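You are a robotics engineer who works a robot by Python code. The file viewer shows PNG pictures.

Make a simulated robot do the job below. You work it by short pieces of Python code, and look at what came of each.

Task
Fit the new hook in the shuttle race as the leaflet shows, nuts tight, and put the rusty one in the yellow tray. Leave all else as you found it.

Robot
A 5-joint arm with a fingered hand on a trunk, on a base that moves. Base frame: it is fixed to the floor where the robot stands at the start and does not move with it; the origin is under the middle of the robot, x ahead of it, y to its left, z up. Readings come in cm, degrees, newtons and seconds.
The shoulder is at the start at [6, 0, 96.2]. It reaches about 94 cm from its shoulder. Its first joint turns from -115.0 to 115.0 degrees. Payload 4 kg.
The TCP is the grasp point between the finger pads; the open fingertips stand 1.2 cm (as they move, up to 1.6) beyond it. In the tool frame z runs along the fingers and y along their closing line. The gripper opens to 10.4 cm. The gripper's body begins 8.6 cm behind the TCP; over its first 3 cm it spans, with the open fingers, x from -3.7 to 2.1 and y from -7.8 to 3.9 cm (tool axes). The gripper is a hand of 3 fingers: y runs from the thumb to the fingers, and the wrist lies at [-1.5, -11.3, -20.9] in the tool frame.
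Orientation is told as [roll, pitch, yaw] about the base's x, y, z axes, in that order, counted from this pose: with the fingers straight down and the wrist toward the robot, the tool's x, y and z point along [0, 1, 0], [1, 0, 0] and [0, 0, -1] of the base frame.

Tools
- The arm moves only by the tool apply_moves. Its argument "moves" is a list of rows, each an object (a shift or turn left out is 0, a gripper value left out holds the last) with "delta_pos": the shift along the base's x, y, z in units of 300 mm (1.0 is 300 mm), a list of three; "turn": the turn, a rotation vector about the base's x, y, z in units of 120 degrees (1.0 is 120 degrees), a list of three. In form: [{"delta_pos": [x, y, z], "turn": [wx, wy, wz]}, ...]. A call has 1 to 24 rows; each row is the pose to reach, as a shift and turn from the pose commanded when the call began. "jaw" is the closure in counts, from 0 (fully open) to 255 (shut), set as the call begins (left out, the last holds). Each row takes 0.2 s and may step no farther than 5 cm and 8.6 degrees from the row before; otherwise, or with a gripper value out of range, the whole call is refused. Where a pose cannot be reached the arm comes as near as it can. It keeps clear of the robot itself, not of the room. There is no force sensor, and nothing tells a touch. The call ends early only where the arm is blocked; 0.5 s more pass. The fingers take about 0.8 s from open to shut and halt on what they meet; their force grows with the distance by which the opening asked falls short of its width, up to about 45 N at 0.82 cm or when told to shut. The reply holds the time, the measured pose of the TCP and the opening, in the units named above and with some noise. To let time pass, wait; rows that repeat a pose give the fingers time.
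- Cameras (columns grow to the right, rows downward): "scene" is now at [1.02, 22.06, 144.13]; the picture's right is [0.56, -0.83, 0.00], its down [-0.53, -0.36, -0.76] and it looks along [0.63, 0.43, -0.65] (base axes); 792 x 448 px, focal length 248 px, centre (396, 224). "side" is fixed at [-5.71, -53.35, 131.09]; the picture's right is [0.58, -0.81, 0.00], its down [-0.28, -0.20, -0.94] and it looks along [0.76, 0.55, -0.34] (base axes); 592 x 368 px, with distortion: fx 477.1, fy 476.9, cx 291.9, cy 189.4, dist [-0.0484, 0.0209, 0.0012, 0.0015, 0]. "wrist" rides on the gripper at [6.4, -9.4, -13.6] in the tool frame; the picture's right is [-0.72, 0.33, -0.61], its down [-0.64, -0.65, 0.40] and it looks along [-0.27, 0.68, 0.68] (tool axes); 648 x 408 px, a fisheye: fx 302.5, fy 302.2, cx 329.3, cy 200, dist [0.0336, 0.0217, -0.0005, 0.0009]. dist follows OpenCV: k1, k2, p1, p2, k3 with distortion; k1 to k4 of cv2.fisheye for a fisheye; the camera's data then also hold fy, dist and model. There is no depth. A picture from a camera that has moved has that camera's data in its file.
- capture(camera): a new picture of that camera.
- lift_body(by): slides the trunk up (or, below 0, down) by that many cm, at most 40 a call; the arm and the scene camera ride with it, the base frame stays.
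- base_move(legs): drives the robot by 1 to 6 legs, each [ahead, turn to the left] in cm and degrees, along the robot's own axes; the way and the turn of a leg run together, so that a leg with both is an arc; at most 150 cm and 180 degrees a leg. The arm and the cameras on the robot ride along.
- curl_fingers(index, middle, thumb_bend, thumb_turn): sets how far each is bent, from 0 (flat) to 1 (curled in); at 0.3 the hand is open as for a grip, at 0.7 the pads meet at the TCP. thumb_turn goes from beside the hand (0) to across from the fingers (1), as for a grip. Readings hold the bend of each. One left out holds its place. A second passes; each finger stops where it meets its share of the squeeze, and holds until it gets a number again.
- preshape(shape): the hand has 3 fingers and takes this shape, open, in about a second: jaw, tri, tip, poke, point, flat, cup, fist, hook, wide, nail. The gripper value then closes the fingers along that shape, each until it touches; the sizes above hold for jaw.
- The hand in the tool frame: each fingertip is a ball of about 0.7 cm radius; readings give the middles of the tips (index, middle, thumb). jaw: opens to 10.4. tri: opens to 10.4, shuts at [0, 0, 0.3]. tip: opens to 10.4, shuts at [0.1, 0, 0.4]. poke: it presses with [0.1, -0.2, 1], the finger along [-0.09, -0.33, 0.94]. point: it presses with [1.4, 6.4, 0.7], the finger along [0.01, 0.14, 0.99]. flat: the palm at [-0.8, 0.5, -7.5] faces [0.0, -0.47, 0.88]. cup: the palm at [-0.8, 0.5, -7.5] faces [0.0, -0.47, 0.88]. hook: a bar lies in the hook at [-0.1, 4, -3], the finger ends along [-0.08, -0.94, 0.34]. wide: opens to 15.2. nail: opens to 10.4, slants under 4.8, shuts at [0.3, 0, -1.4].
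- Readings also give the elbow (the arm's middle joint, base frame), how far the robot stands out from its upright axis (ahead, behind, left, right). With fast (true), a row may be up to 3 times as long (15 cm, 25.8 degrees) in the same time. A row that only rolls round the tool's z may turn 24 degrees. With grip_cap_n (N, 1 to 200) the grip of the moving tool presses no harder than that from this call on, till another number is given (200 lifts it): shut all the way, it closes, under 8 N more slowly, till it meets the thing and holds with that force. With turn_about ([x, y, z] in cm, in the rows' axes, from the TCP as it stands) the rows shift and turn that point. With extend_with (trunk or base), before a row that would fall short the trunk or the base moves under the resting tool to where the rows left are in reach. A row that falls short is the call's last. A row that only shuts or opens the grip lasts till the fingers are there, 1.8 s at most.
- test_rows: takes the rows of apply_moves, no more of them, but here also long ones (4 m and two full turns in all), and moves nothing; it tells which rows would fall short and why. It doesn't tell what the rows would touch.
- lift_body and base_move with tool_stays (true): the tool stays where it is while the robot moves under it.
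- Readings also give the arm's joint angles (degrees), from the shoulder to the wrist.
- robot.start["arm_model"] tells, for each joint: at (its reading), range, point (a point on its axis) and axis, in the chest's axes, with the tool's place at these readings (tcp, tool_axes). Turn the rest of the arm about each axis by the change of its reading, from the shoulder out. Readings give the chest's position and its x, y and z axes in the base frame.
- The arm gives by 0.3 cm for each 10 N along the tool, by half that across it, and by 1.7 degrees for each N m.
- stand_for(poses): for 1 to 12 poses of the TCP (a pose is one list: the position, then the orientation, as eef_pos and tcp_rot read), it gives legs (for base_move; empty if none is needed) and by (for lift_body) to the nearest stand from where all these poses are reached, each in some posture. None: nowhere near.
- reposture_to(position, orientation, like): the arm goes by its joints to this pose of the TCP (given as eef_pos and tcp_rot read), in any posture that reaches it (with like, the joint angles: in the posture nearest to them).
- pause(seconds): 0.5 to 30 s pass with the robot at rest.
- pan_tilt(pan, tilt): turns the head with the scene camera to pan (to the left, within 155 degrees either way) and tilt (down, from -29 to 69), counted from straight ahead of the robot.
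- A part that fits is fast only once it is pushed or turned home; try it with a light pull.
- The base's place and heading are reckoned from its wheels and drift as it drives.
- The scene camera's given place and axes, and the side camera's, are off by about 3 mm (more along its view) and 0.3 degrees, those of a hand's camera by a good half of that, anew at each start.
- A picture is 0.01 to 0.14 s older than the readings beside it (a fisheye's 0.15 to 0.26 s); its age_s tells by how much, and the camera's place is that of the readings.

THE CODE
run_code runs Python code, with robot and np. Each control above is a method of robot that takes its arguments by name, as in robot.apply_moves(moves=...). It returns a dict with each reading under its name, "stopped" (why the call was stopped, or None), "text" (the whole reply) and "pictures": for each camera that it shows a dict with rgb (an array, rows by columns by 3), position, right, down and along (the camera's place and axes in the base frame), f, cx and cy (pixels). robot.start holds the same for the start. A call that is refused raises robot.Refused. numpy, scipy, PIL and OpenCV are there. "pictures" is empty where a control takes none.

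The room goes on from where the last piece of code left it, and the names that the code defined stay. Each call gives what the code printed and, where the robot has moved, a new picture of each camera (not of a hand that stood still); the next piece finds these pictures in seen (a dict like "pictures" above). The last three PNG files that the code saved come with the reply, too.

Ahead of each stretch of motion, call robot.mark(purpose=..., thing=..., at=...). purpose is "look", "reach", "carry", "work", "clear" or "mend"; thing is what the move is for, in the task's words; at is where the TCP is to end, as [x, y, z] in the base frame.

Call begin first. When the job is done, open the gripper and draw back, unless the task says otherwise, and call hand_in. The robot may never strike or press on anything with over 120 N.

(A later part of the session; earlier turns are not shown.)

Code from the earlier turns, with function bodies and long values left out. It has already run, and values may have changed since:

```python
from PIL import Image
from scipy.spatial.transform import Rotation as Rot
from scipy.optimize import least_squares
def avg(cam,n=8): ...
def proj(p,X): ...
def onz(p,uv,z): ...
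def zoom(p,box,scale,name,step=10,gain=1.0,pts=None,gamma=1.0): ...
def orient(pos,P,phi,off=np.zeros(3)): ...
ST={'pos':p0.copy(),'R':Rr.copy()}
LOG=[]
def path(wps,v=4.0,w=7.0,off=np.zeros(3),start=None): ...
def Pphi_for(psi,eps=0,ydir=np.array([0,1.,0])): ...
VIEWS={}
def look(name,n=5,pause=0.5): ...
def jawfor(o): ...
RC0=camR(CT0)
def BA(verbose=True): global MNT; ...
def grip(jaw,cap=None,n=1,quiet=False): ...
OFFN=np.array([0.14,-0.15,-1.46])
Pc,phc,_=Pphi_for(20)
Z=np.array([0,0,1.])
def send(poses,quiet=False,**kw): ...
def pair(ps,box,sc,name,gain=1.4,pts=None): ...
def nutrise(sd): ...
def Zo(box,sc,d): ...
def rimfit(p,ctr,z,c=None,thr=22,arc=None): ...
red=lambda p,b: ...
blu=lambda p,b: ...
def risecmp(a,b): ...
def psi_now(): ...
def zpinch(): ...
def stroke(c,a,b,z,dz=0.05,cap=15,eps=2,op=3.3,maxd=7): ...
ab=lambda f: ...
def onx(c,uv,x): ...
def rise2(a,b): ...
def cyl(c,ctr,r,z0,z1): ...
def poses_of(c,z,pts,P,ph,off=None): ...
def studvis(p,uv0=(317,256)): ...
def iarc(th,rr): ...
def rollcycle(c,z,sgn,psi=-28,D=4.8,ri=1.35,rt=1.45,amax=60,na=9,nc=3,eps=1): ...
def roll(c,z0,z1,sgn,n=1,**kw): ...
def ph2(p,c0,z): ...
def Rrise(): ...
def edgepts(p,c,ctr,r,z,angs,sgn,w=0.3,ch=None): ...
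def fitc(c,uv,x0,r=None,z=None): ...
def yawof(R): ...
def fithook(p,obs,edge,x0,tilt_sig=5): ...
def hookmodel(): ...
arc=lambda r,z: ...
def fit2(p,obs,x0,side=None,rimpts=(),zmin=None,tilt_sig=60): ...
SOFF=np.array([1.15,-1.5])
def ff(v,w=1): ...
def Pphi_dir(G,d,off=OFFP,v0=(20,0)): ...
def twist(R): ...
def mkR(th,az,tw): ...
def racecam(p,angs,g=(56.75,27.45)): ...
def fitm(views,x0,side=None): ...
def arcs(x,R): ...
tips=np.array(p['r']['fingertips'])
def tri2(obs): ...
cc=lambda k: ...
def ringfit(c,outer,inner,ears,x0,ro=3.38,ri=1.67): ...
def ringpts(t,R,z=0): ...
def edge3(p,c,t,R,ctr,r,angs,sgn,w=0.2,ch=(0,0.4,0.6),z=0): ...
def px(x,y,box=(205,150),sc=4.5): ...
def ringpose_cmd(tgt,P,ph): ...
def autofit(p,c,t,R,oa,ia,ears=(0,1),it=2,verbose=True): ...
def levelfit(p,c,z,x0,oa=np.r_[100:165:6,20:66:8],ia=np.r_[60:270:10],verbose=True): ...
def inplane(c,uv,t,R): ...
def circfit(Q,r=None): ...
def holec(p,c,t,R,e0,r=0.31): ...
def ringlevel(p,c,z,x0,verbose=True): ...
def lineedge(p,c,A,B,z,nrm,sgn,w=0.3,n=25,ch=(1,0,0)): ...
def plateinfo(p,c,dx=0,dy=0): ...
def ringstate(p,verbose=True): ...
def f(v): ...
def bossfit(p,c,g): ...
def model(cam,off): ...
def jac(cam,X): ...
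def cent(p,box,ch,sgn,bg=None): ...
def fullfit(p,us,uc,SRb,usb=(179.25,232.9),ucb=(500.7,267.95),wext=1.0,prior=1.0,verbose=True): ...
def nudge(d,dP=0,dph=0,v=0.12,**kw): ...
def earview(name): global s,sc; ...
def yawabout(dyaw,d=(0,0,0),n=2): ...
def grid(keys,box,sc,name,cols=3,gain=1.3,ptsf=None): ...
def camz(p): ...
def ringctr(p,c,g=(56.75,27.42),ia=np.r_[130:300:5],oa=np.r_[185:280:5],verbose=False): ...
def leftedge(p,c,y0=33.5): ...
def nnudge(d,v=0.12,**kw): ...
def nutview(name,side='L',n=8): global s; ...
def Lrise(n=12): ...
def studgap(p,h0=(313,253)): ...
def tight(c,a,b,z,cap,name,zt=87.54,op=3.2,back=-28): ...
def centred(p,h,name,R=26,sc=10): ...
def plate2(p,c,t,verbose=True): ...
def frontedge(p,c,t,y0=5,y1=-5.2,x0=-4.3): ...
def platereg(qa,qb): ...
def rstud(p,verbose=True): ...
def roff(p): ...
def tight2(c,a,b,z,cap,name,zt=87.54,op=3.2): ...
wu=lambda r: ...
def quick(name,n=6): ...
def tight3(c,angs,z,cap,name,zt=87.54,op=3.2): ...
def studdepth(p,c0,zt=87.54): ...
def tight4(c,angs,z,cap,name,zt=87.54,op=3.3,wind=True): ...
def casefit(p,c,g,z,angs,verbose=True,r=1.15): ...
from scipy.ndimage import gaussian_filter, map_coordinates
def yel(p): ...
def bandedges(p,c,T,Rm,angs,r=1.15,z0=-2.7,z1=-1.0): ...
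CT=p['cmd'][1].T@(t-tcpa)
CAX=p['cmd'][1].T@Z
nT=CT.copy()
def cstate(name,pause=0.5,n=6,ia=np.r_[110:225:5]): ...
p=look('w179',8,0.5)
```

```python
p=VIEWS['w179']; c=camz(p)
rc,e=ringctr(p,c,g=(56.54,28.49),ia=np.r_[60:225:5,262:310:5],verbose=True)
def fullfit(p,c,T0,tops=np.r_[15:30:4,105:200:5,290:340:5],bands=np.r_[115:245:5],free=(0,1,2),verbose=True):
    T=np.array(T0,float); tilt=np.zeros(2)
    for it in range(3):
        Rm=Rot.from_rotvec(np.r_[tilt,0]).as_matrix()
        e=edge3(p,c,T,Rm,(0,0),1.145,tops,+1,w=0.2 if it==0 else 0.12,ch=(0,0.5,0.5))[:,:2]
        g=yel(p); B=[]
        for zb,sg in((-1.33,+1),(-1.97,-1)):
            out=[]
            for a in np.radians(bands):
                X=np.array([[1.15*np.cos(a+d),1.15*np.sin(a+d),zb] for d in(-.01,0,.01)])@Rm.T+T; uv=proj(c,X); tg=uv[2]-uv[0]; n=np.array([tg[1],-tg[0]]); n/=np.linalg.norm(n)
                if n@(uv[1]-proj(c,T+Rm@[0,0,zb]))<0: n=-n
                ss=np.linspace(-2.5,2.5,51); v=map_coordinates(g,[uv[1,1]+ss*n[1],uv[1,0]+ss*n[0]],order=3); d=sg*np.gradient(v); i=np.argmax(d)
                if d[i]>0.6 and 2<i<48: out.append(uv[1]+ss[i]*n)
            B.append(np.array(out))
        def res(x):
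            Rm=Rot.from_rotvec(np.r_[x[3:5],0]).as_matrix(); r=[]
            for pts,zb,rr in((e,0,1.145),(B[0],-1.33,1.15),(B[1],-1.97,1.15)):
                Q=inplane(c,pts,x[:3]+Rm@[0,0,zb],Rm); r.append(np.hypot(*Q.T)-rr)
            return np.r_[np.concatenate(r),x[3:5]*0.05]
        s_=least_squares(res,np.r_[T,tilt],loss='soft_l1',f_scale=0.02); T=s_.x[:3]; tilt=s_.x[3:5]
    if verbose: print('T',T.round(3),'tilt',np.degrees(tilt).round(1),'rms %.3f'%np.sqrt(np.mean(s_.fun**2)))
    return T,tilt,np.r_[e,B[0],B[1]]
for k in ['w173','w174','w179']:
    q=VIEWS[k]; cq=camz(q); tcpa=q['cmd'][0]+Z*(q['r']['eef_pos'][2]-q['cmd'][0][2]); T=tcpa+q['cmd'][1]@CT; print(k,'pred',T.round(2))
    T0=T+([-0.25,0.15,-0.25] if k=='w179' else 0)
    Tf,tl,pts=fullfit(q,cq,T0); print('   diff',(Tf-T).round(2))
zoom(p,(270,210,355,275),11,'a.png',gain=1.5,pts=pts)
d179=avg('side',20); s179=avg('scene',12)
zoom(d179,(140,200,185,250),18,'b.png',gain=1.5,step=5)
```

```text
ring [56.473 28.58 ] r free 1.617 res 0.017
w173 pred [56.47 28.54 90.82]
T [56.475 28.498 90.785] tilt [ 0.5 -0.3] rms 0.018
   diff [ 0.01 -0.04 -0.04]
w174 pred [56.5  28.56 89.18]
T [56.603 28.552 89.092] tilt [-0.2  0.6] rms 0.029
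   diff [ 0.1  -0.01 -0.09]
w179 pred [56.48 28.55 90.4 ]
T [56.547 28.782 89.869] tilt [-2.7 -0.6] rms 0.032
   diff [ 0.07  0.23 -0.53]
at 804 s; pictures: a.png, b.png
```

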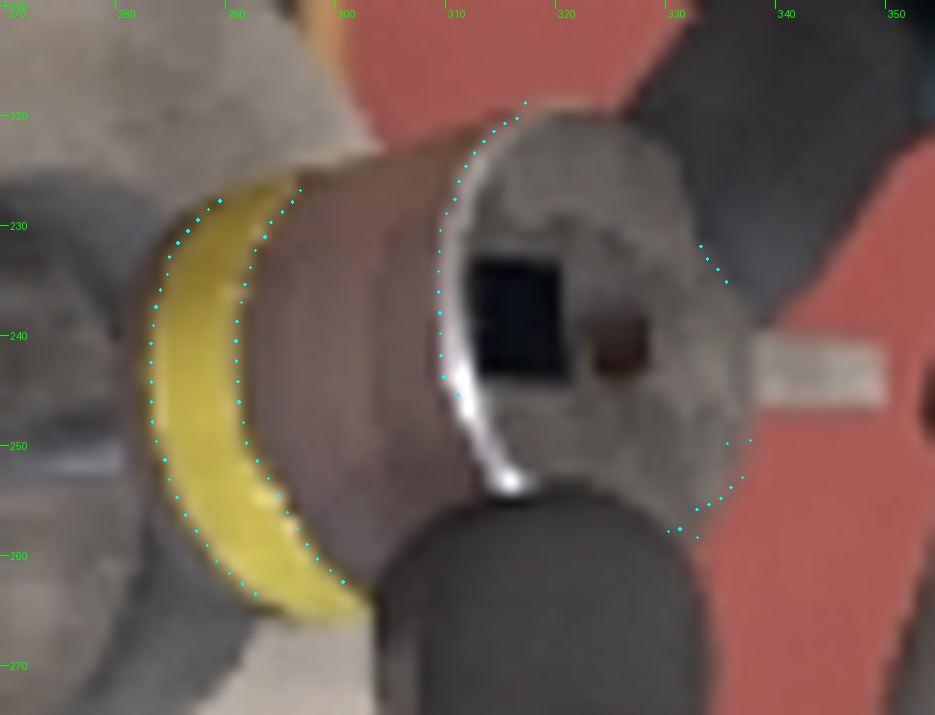

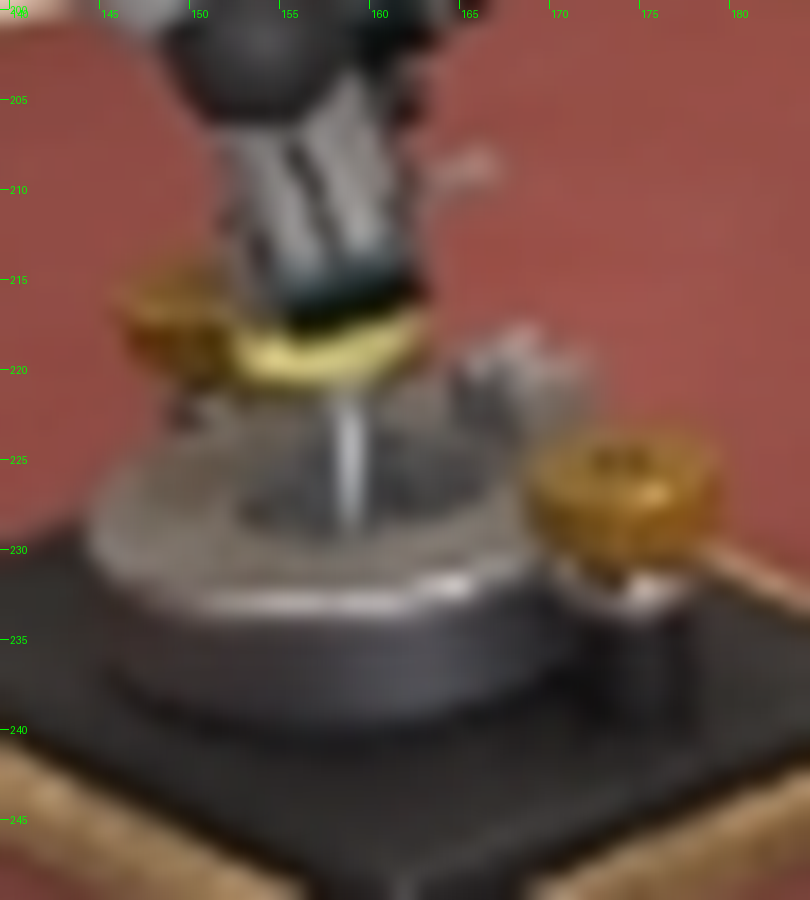

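```python
print(SOFF)
def circ3(ctr,r,z,a=np.r_[0:360:10]): return np.c_[ctr[0]+r*np.cos(np.radians(a)),ctr[1]+r*np.sin(np.radians(a)),np.full(len(a),z)]
ring_o=proj(d179,circ3(rc,3.37,86.27)); ring_i=proj(d179,circ3(rc,1.635,86.27))
gs=gaussian_filter(d179['rgb'].astype(float).mean(2),0.3)
# image offset from the ring's hole edge
best=[]
ctr=proj(d179,rc)
for du in np.arange(-6,6,0.1):
  for dv in np.arange(-6,6,0.1):
    a=ctr+(ring_i-ctr)*1.0+[du,dv]; n=(ring_i-ctr); n=n/[7.2**2,3.0**2]; n/=np.linalg.norm(n,axis=1)[:,None]
    sc_=np.mean(map_coordinates(gs,(a+0.6*n).T[::-1],order=1)-map_coordinates(gs,(a-0.6*n).T[::-1],order=1)); best.append((sc_,du,dv))
best.sort(reverse=True); print(best[:2]); so=np.array(best[0][1:])
dray=Tf-c['position']; dray/=np.linalg.norm(dray); print(dray)
Rm=Rot.from_rotvec(np.r_[tl,0]).as_matrix()
ims=[]
for s_ in (0,-0.2,-0.4):
    T=Tf+s_*dray; pts=[ring_o+so,ring_i+so]
    for zb in(-1.33,-1.97):
        pts.append(proj(d179,circ3((0,0),1.15,zb,np.r_[143:325:12])@Rm.T+T)+so)
    pts.append(proj(d179,T+[[2.3,-0.16,0]])+so)
    print(s_,T.round(2))
    zoom(d179,(142,203,178,238),16,'/tmp/_t.png',gain=1.5,step=5,pts=np.vstack(pts)); ims.append(np.array(Image.open('/tmp/_t.png')))
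Image.fromarray(np.hstack(ims)).save('a.png')
yy=d179['rgb'].astype(float); yy=yy[...,1]-yy[...,2]
print(np.round(yy[214:224,149:166]).astype(int))
```

```text
[ 1.15 -1.5 ]
[(np.float64(10.055738703036148), np.float64(1.0999999999999748), np.float64(-1.500000000000016)), (np.float64(10.055272590640916), np.float64(1.0999999999999748), np.float64(-1.6000000000000156))]
[ 0.782  0.093 -0.616]
0 [56.55 28.78 89.87]
-0.2 [56.39 28.76 89.99]
-0.4 [56.23 28.75 90.12]
[[18 18 14  9  4  1 -1 -1 -1 -1 -1 -2 -1  0  3  4  6]
 [25 24 19 12  5  1  0 -1 -2 -1 -1  0  1  3  4  4  5]
 [30 28 24 16  9  4  1  0  0  2  4  6  8 10  8  6  6]
 [31 30 27 23 17 12 10  8  9 12 16 19 23 21 16  9  6]
 [29 29 29 29 29 28 27 25 25 28 33 37 36 31 20 10  6]
 [25 26 28 31 36 41 43 42 42 43 44 44 39 29 18  9  5]
 [19 22 23 28 34 40 43 44 42 40 37 33 27 19 11  5  2]
 [12 13 15 19 22 26 28 28 26 22 19 17 13  9  6  4  2]
 [ 6  7  8 11 12 13 14 12  9  6  5  5  6  5  5  3  2]
 [ 5  5  6  8  8  8  7  5  4  1  0  1  3  4  4  4  2]]
at 804 s; pictures: _t.png, a.png
```

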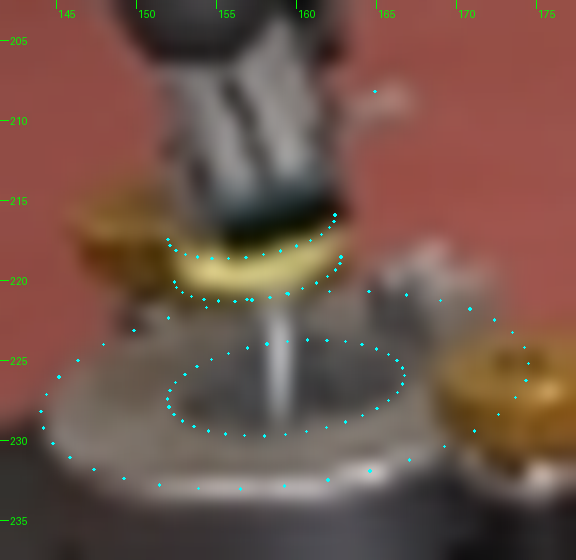

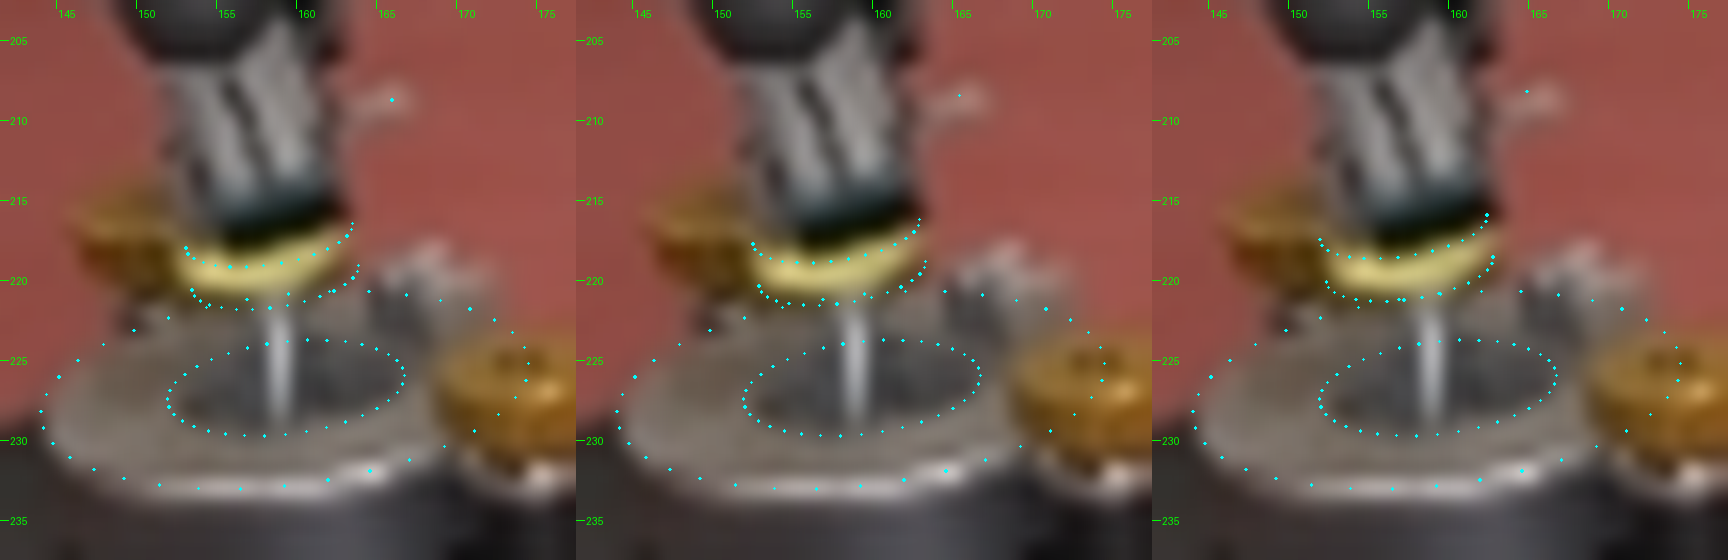

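```python
p=VIEWS['w179']; tcpa=p['cmd'][0]+Z*(p['r']['eef_pos'][2]-p['cmd'][0][2])
CT0=CT.copy(); CT=p['cmd'][1].T@(np.array([56.36,28.72,90.02])-tcpa); nT=CT.copy()
cur=ST['pos']+ST['R']@nT; print(cur)
robot.mark(purpose='carry',thing='bobbin case',at=[float(v) for v in (np.array([cur[0],cur[1],87.2])-ST['R']@nT).round(1)])
send(path([((cur[0]+0.02,cur[1]-0.02,89.3),None,None,0.2)],off=nT),quiet=True)
pa=quick('w180',5); ez=ST['r']['eef_pos'][2]-ST['pos'][2]; print('ez',ez,ST['r']['opening'])
if ez<0.1 and abs(ST['r']['opening']-1.25)<0.12:
    send(path([((cur[0]+0.02,cur[1]-0.06,87.95),None,None,0.35)],off=nT),quiet=True)
pb=look('w181',6,0.5)
grid(['w179','w180','w181','w175'],(265,205,365,285),7,'b.png',cols=2,gain=1.5)
```

```text
[56.36 28.72 90.22]
ez -0.12000000000000455 1.25
{'stopped': None, 'time': 806.7, 'eef_pos': [57.29, 28.17, 86.64], 'tcp_rot': [-15.9, -0.1, 48.7], 'opening': 1.21, 'bend': [0.73, 1.0, 0.5, 1.0], 'fingertips': [[0.29, 1.34, -1.17], [-0.88, -0.27, -5.94], [0.18, -1.57, -1.48]], 'joint angles': [-28.9, 22.1, 0.0, 106.1, 0.0, 11.8, -25.2], 'chest position': [-0.05, -0.0, 96.21]}
 err pos [ 0.075  0.12  -0.01 ] rot [ 0.087 -0.052 -0.192]
 cam in cmd tool [  6.302  -9.142 -13.829]
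at 807 s; pictures: scene, wrist, side, _t.png, b.png
```

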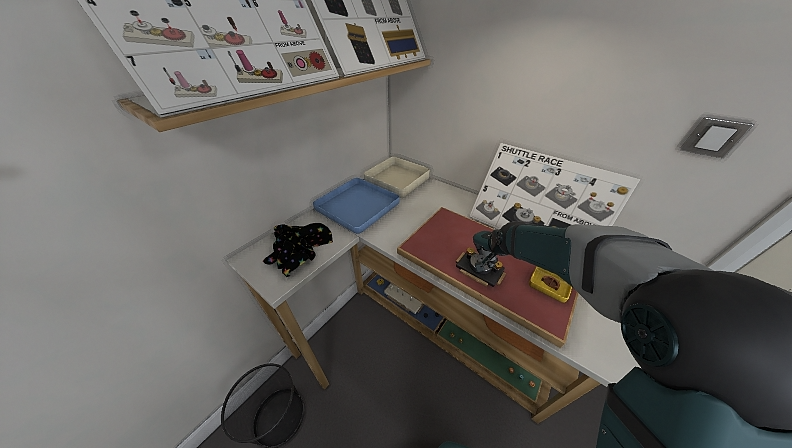

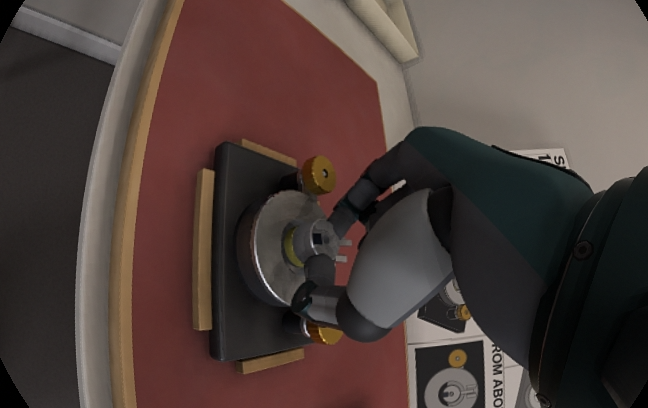

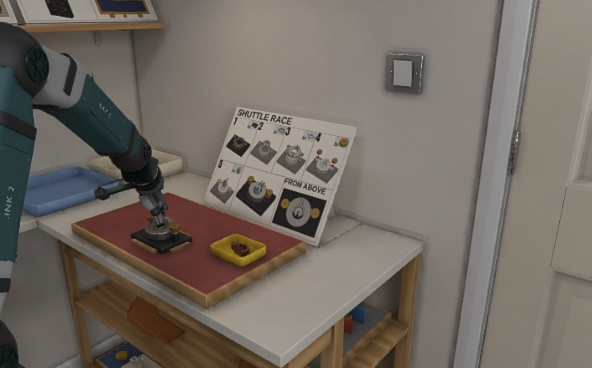

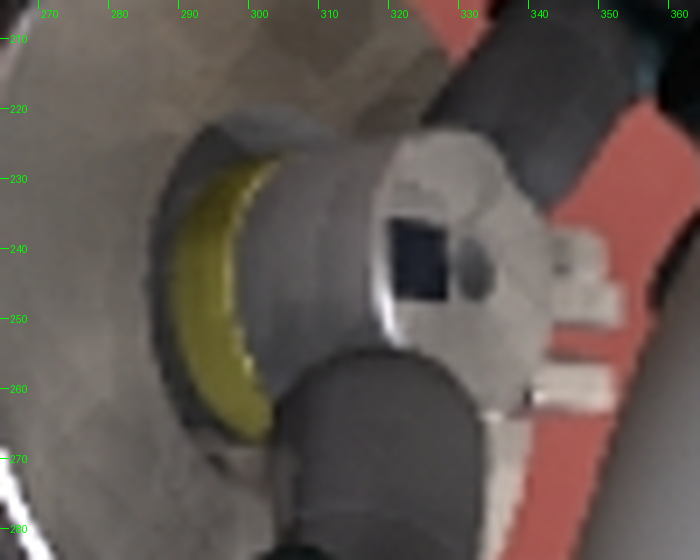

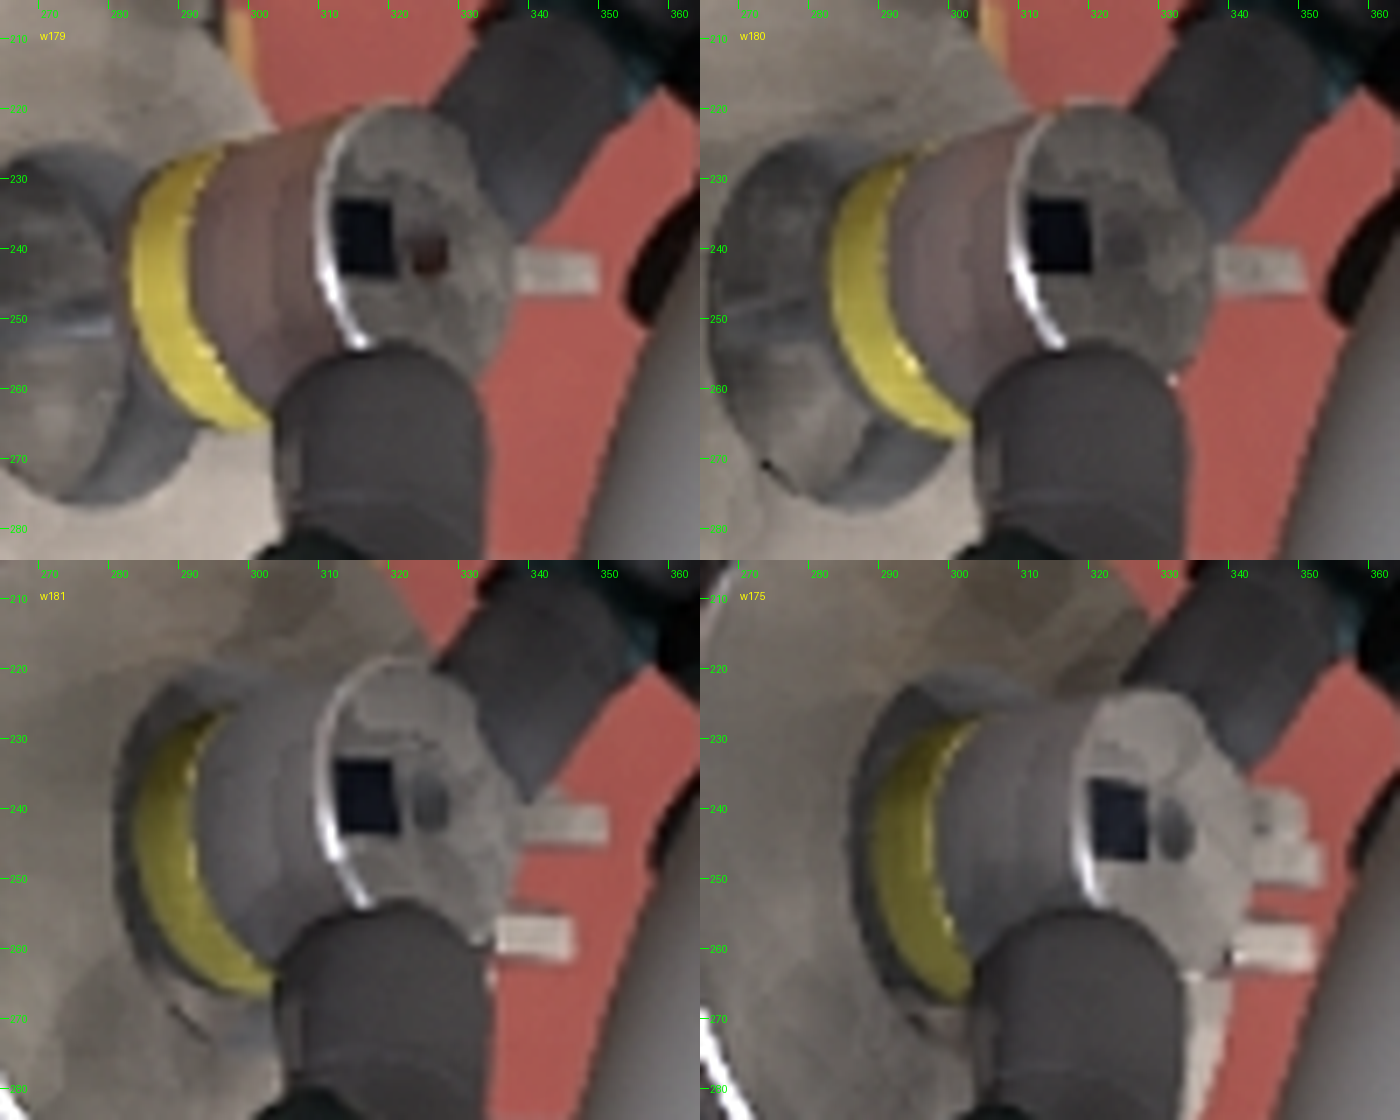

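```python
p=VIEWS['w181']; c=camz(p)
rc,e=ringctr(p,c,g=(56.5,28.55),ia=np.r_[110:225:5],verbose=True)
tcpa=p['cmd'][0]+Z*(p['r']['eef_pos'][2]-p['cmd'][0][2]); T=tcpa+p['cmd'][1]@CT; print('pred',T)
hole=onz(c,(325.9,239.6),T[2]); htip=onz(c,(351,242.7),T[2]); print('hole',hole,'horn tip',htip,np.degrees(np.arctan2(*(htip-hole)[1::-1])))
for uv in [(335.5,255),(346.5,256.3),(335.5,260.7),(346,262)]: print('right post',(onz(c,uv,87.27)-rc).round(2))
q=VIEWS['w175']; cq=camz(q); r5,_=ringctr(q,cq,g=(56.5,28.5),ia=np.r_[110:225:5])
for uv in [(340.5,256.3),(352,257),(340.5,262.3),(352,263.3),(343,237),(350,237.8)]: print('posts175',(onz(cq,uv,87.27)-r5).round(2))
h5=onz(cq,(332.2,243.3),88.01); t5=onz(cq,(353.5,248.3),88.01); print(h5-r5,t5-r5,np.degrees(np.arctan2(*(t5-h5)[1::-1])))
tips=np.array(p['r']['fingertips'])
for psi in(20,17,15,13):
    P_,ph_,_=Pphi_for(psi,0); R_=orient(np.array([56.43,28.6,87.2]),P_,ph_,CT)[0]
    print(psi,round(P_,2),round(ph_,2),'yaw %.1f'%np.degrees(np.arctan2(R_[1,1],R_[0,1])),'axis',(R_@CAX).round(3),'index',(R_@(tips[0]-CT)).round(2),'thumb',(R_@(tips[2]-CT)).round(2))
zoom(p,(310,225,360,270),18,'a.png',gain=1.6,step=5)
```

```text
Traceback (most recent call last):
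  File "code267", line 1, in <module>
    p=VIEWS['w181']; c=camz(p)
                       ~~~~^^^
  File "code201", line 2, in camz
    c=dict(camof(p)); c['position']=c['position']+Z*(p['r']['eef_pos'][2]-p['cmd'][0][2]); return c
           ~~~~~^^^
  File "code30", line 4, in camof
    return mkcam(p['cmd'][0],p['cmd'][1],MNT)
  File "code17", line 12, in mkcam
    c=dict(CT0); Rc=RC0@Rot.from_rotvec(np.radians(m[3:6])).as_matrix(); c['position']=pos+R@(CT0['position']+m[:3]); M=R@Rc
TypeError: cannot convert dictionary update sequence element #0 to a sequence
at 807 s; pictures: none, as the robot has not moved
```

```python
q=VIEWS['w179']; CTfirst=CT0.copy()
pos_=q['cmd'][1].T@(c['position']-Z*(q['r']['eef_pos'][2]-q['cmd'][0][2])-q['cmd'][0])-MNT[:3]
CT0=dict(c); CT0['position']=pos_; CT0['right'],CT0['down'],CT0['along']=RC0.T; print(pos_)
print(ringctr(q,camz(q),g=(56.54,28.49),ia=np.r_[60:225:5,262:310:5])[0])
p=VIEWS['w181']; c=camz(p)
rc,e=ringctr(p,c,g=(56.5,28.55),ia=np.r_[110:225:5],verbose=True)
tcpa=p['cmd'][0]+Z*(p['r']['eef_pos'][2]-p['cmd'][0][2]); T=tcpa+p['cmd'][1]@CT; print('pred',T)
hole=onz(c,(325.9,239.6),T[2]); htip=onz(c,(351,242.7),T[2]); print('hole',hole-rc,'horn tip',htip-rc,np.degrees(np.arctan2(*(htip-hole)[1::-1])))
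for uv in [(335.5,255),(346.5,256.3),(335.5,260.7),(346,262)]: print('right post',(onz(c,uv,87.27)-rc).round(2))
q=VIEWS['w175']; cq=camz(q); r5,_=ringctr(q,cq,g=(56.5,28.5),ia=np.r_[110:225:5])
for uv in [(340.5,256.3),(352,257),(340.5,262.3),(352,263.3),(343,237),(350,237.8)]: print('posts175',(onz(cq,uv,87.27)-r5).round(2))
h5=onz(cq,(332.2,243.3),88.01); t5=onz(cq,(353.5,248.3),88.01); print(h5-r5,t5-r5,np.degrees(np.arctan2(*(t5-h5)[1::-1])))
tips=np.array(p['r']['fingertips'])
for psi in(20,17,15,13):
    P_,ph_,_=Pphi_for(psi,0); R_=orient(np.array([56.43,28.6,87.2]),P_,ph_,CT)[0]
    print(psi,round(P_,2),round(ph_,2),'yaw %.1f'%np.degrees(np.arctan2(R_[1,1],R_[0,1])),'axis',(R_@CAX).round(3),'index',(R_@(tips[0]-CT)).round(2),'thumb',(R_@(tips[2]-CT)).round(2))
zoom(p,(310,225,360,270),18,'a.png',gain=1.6,step=5)
```

```text
[  6.36  -9.32 -13.52]
[56.473 28.58  86.27 ]
ring [56.411 28.526] r free 1.676 res 0.029
pred [56.38 28.66 87.94]
hole [0.161 0.203 1.67 ] horn tip [2.571 0.044 1.67 ] -3.7864437181412116
right post [ 1.8 -0.6  1. ]
right post [ 2.93 -0.72  1.  ]
right post [ 1.74 -0.94  1.  ]
right post [ 2.81 -1.07  1.  ]
posts175 [ 1.78 -0.61  1.  ]
posts175 [ 2.99 -0.69  1.  ]
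posts175 [ 1.72 -0.96  1.  ]
posts175 [ 2.92 -1.08  1.  ]
posts175 [2.25 0.55 1.  ]
posts175 [3.   0.51 1.  ]
[0.11  0.062 1.74 ] [ 2.119 -0.227  1.74 ] -8.182001746001953
20 39.82 -25.36 yaw 48.8 axis [-0. -0.  1.] index [ 1.26  0.79 -0.25] thumb [-0.64 -1.41  0.07]
17 39.0 -21.47 yaw 45.6 axis [ 0.032 -0.032  0.999] index [ 1.3   0.73 -0.27] thumb [-0.71 -1.38  0.05]
15 38.54 -18.91 yaw 43.5 axis [ 0.051 -0.054  0.997] index [ 1.32  0.69 -0.29] thumb [-0.76 -1.35  0.04]
13 38.14 -16.36 yaw 41.3 axis [ 0.068 -0.077  0.995] index [ 1.34  0.64 -0.3 ] thumb [-0.81 -1.32  0.03]
at 807 s; pictures: a.png
```

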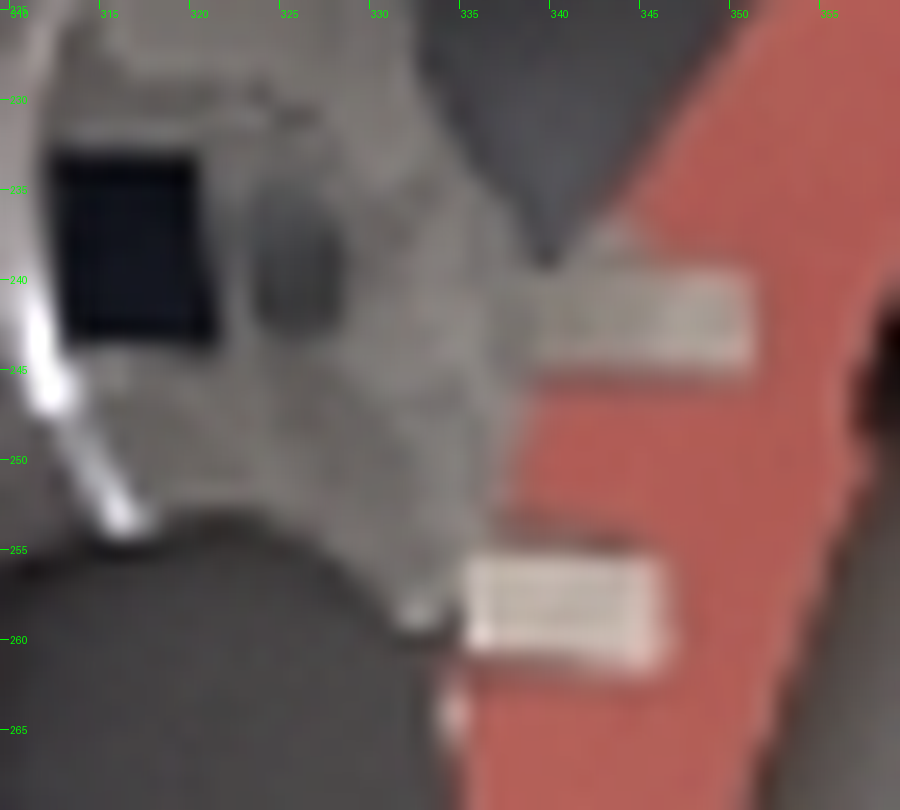

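```python
cur=ST['pos']+ST['R']@nT; print(cur)
P18,ph18,_=Pphi_for(18.3,0)
send(path([((cur[0]-0.04,cur[1]-0.22,87.85),P18,ph18,0.1)],off=nT),quiet=True)
p=look('w182',6,0.5)
pair([VIEWS['w181'],p],(300,215,365,275),12,'a.png',gain=1.6)
```

```text
[56.38 28.66 87.95]
{'stopped': None, 'time': 808.2, 'eef_pos': [57.35, 28.02, 86.39], 'tcp_rot': [-14.4, 0.1, 46.9], 'opening': 1.21, 'bend': [0.73, 1.0, 0.5, 1.0], 'fingertips': [[0.29, 1.34, -1.17], [-0.88, -0.27, -5.94], [0.38, -1.47, -1.37]], 'joint angles': [-28.6, 22.4, 0.0, 105.8, 0.0, 12.6, -23.3], 'chest position': [-0.05, 0.03, 96.21]}
 err pos [ 0.222  0.195 -0.134] rot [-0.052  0.09   0.005]
 cam in cmd tool [  6.274  -9.057 -13.423]
at 808 s; pictures: scene, wrist, side, _t.png, a.png
```

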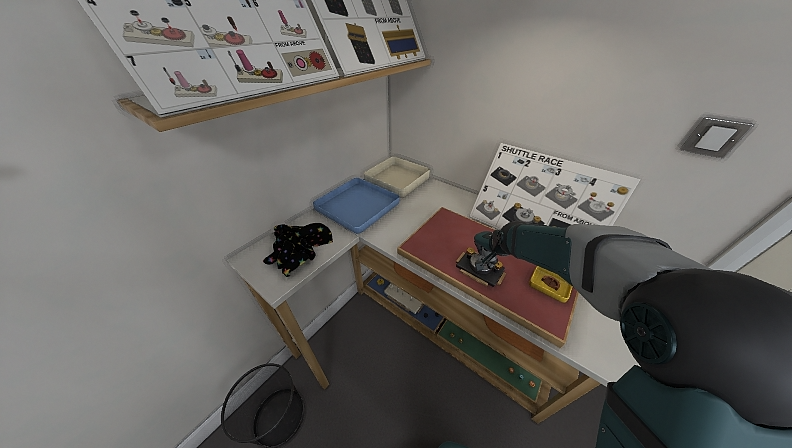

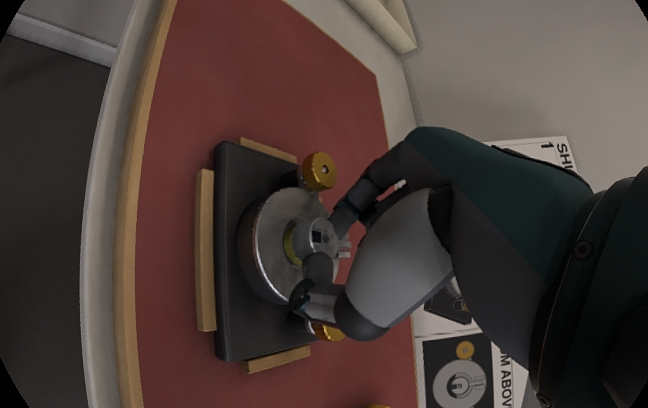

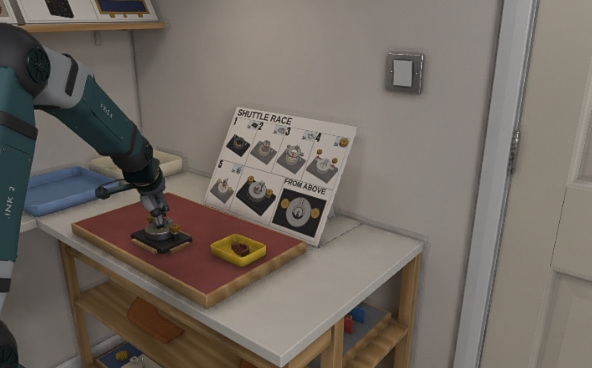

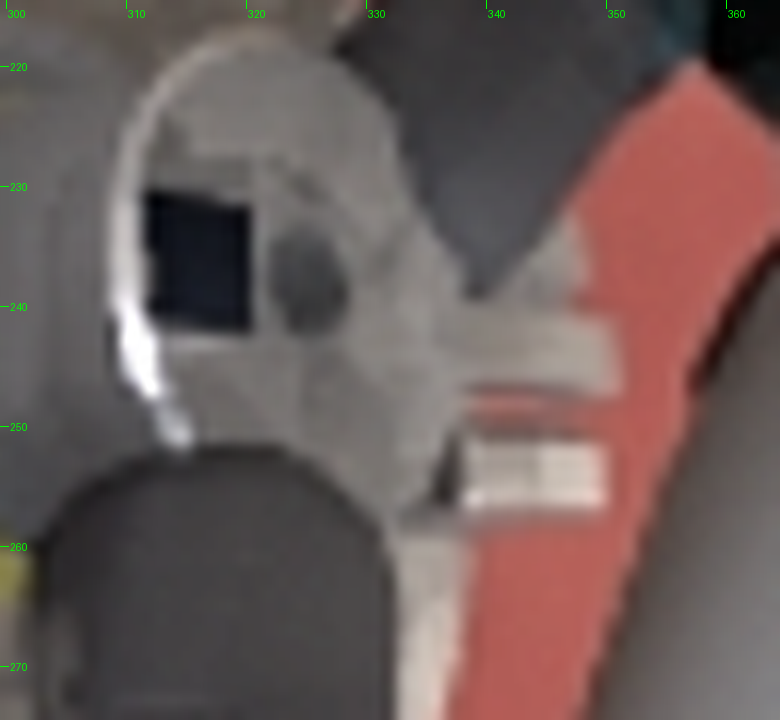

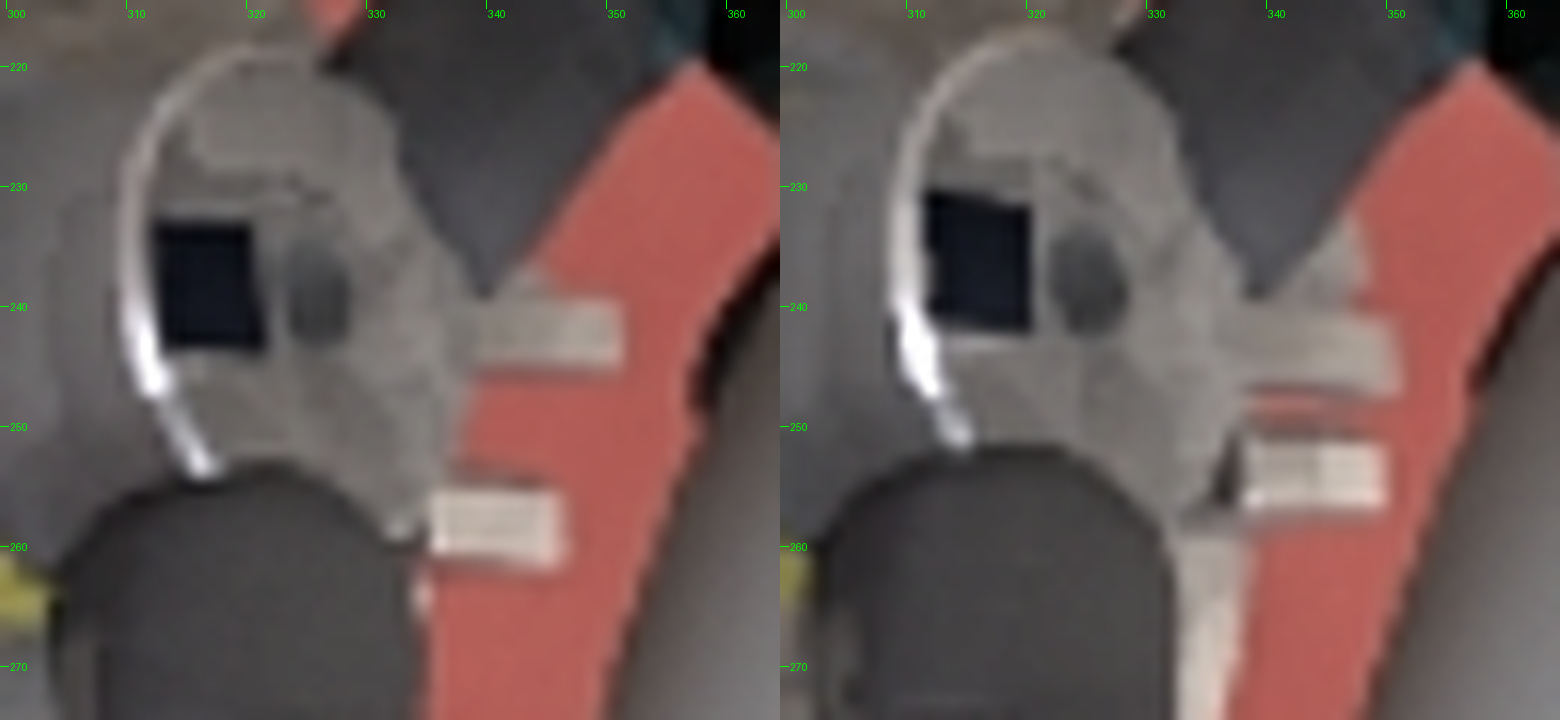

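```python
cur=ST['pos']+ST['R']@nT
send(path([((cur[0]-0.03,cur[1]+0.04,87.45),None,None,0.14)],off=nT))
pa=quick('w183',5)
grip(jawfor(2.7),9,n=2)
pb=look('w184',8,0.5)
grid(['w8','w183','w184','w177'],(280,205,365,280),8,'b.png',cols=2,gain=1.5)
```

```text
{'stopped': None, 'time': 809.1, 'eef_pos': [57.22, 27.91, 86.13], 'tcp_rot': [-14.4, 0.2, 46.9], 'opening': 1.12, 'bend': [0.73, 1.0, 0.5, 1.0], 'fingertips': [[0.29, 1.34, -1.17], [-0.88, -0.27, -5.94], [0.19, -1.51, -1.45]], 'joint angles': [-28.6, 22.6, 0.0, 106.2, 0.0, 12.1, -23.3], 'chest position': [-0.06, 0.03, 96.21]}
 err pos [0.122 0.045 0.006] rot [-0.125  0.159 -0.043]
{'stopped': None, 'time': 810.6, 'eef_pos': [57.18, 27.89, 86.08], 'tcp_rot': [-14.5, 0.2, 47.1], 'opening': 2.88, 'bend': [0.71, 0.93, 0.5, 1.0], 'fingertips': [[0.18, 2.09, -1.37], [-0.91, -0.34, -4.78], [0.16, -2.18, -1.42]], 'joint angles': [-28.6, 22.6, 0.0, 106.2, 0.0, 12.0, -23.4], 'chest position': [-0.07, 0.02, 96.21]}
 err pos [ 0.082  0.025 -0.044] rot [-0.194  0.085  0.157]
{'stopped': None, 'time': 811.1, 'eef_pos': [57.18, 27.88, 86.09], 'tcp_rot': [-14.5, 0.2, 47.1], 'opening': 2.81, 'bend': [0.71, 0.93, 0.5, 1.0], 'fingertips': [[0.18, 2.09, -1.37], [-0.91, -0.34, -4.78], [0.16, -2.18, -1.42]], 'joint angles': [-28.6, 22.6, 0.0, 106.2, 0.0, 12.0, -23.4], 'chest position': [-0.07, 0.02, 96.21]}
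 err pos [ 0.082  0.015 -0.034] rot [-0.194  0.085  0.157]
 cam in cmd tool [  6.303  -9.31  -13.575]
at 811 s; pictures: scene, wrist, side, _t.png, b.png
```

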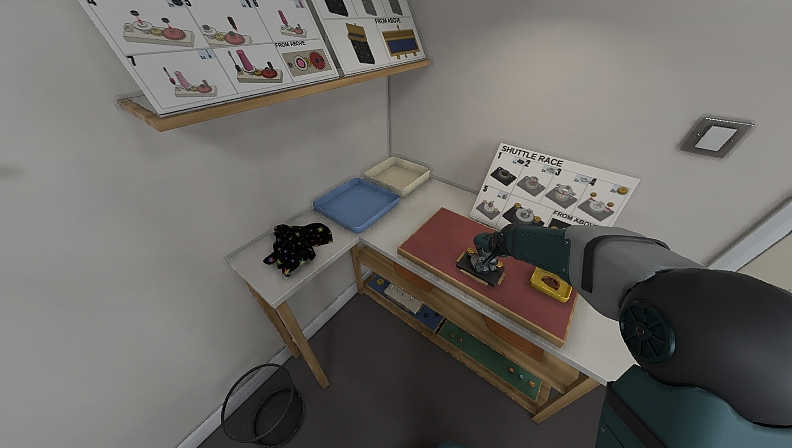

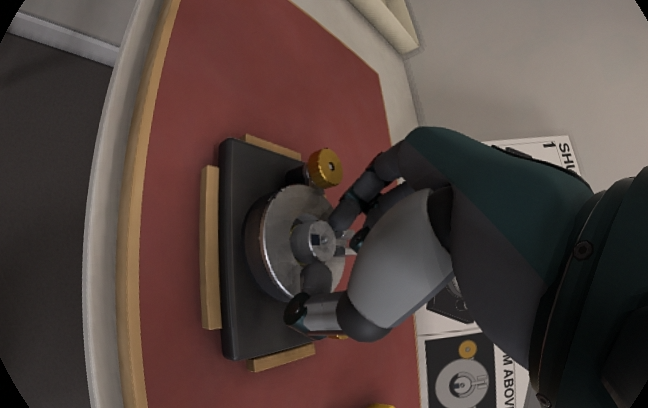

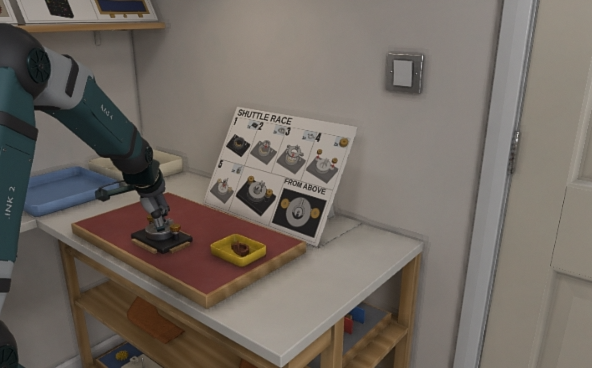

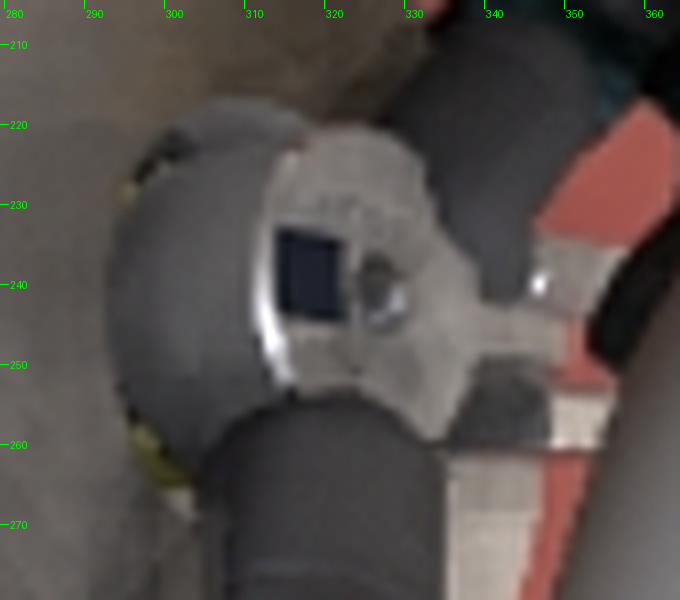

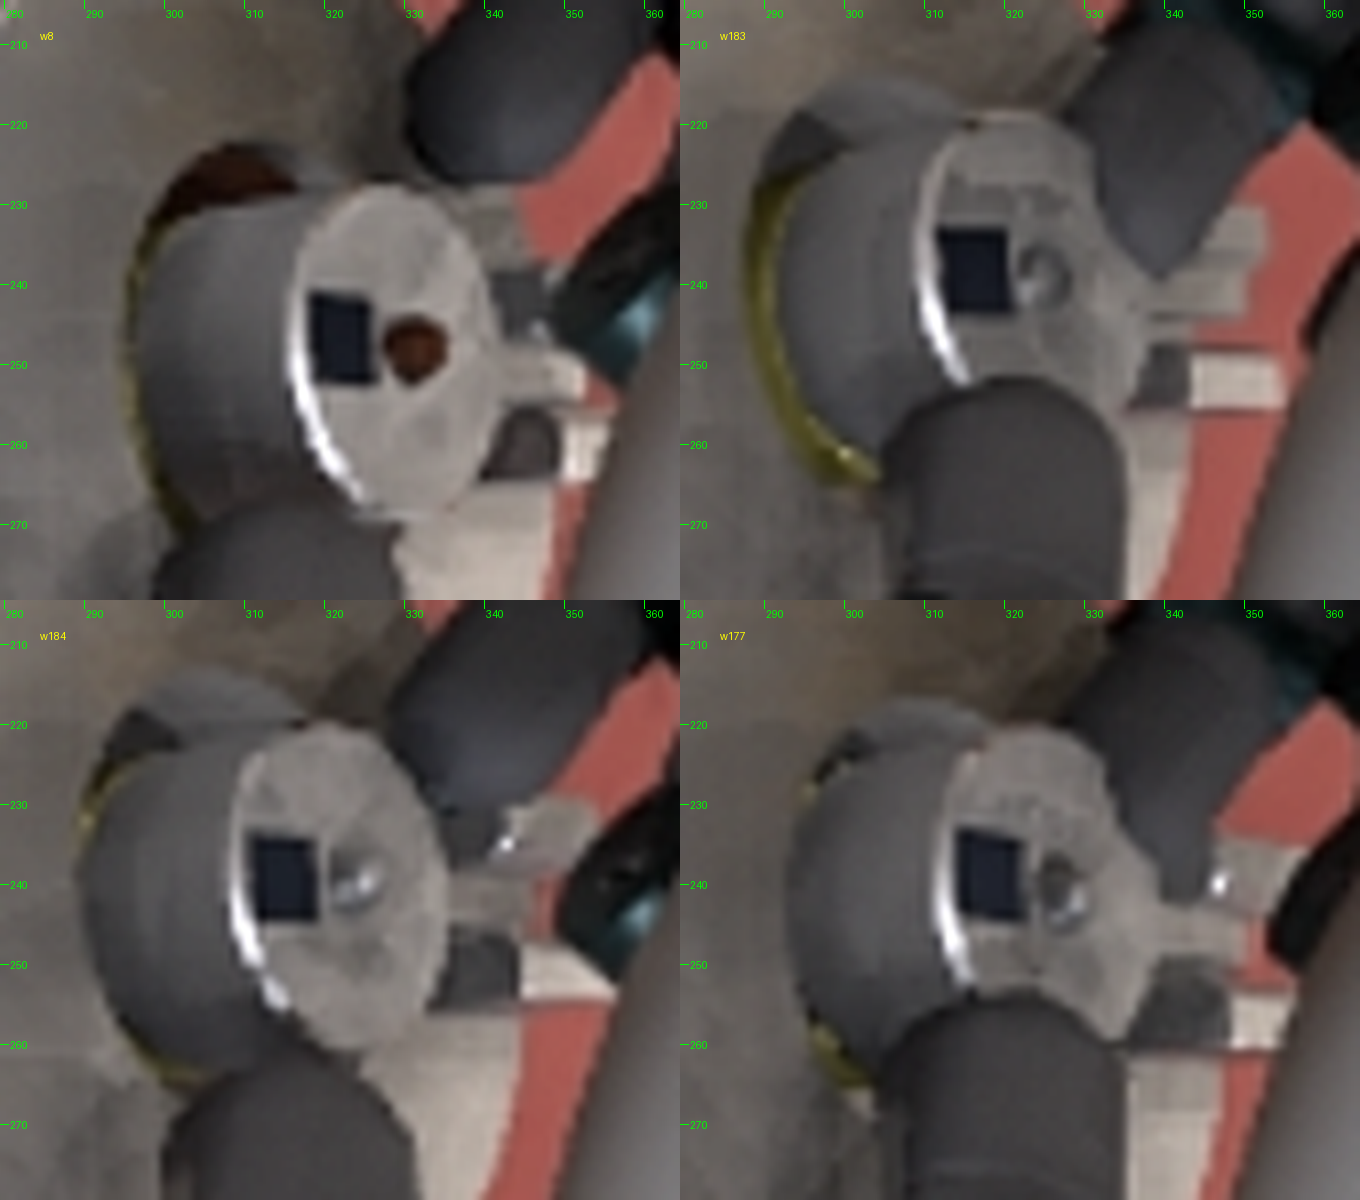

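```python
p=VIEWS['w184']; c=camz(p)
tc,e=casefit(p,c,onz(c,(321.7,240),87.25)[:2],87.25,np.r_[15:45:5,95:200:7,270:345:7])
rc,_=ringctr(p,c,g=(56.5,28.55),ia=np.r_[85:150:5],verbose=True)
nT=OFFN.copy(); cur=ST['pos']+ST['R']@nT; print(cur)
tx=ST['R'][:,0].copy(); tx[2]=0; tx/=np.linalg.norm(tx); print(tx)
pp=np.r_[tc[:2]+0.12*tx[:2],0]+[0.03,0.03,0]; print(pp)
robot.mark(purpose='work',thing='bobbin case',at=[float(v) for v in (np.array([pp[0],pp[1],88.0])-ST['R']@nT).round(1)])
send(path([((cur[0],cur[1],88.2),None,None,0.7),((pp[0],pp[1],88.65),Pc,phc,0.5)],off=nT),quiet=True)
grip(jawfor(0.4),14,n=2,quiet=True)
p=look('w185',6,0.5); c=camz(p)
tips=np.array(p['r']['fingertips']); W=p['cmd'][0]+Z*(p['r']['eef_pos'][2]-p['cmd'][0][2])+tips@p['cmd'][1].T; print(W.round(2))
tc2,e=casefit(p,c,tc[:2],87.25,np.r_[95:200:7,270:345:7])
zoom(p,(265,200,365,285),9,'a.png',gain=1.5,pts=np.r_[e,proj(c,W[[0,2]])])
```

```text
case [56.406 28.537 87.25 ] free r 1.129 ctr [56.41  28.546] res 0.042
ring [56.392 28.432] r free 1.373 res 0.043
[56.631 28.097 87.503]
[-0.731  0.683  0.   ]
[56.349 28.648  0.   ]
{'stopped': None, 'time': 814.3, 'eef_pos': [56.97, 28.44, 87.16], 'tcp_rot': [-15.9, 0.1, 49.4], 'opening': 0.33, 'bend': [0.75, 0.93, 0.5, 1.0], 'fingertips': [[0.3, 0.87, -1.35], [-0.84, -0.38, -4.67], [0.36, -1.07, -1.5]], 'joint angles': [-29.3, 21.4, 0.0, 106.0, 0.0, 12.8, -25.4], 'chest position': [-0.07, 0.02, 96.21]}
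 err pos [ 0.118  0.026 -0.124] rot [-0.064  0.079  0.024]
 cam in cmd tool [  6.278  -9.193 -13.568]
[[56.92 29.5  88.38]
 [56.25 28.43 91.88]
 [55.58 28.1  88.5 ]]
case [56.26  28.488 87.25 ] free r 1.118 ctr [56.231 28.505] res 0.076
at 814 s; pictures: scene, wrist, side, a.png
```

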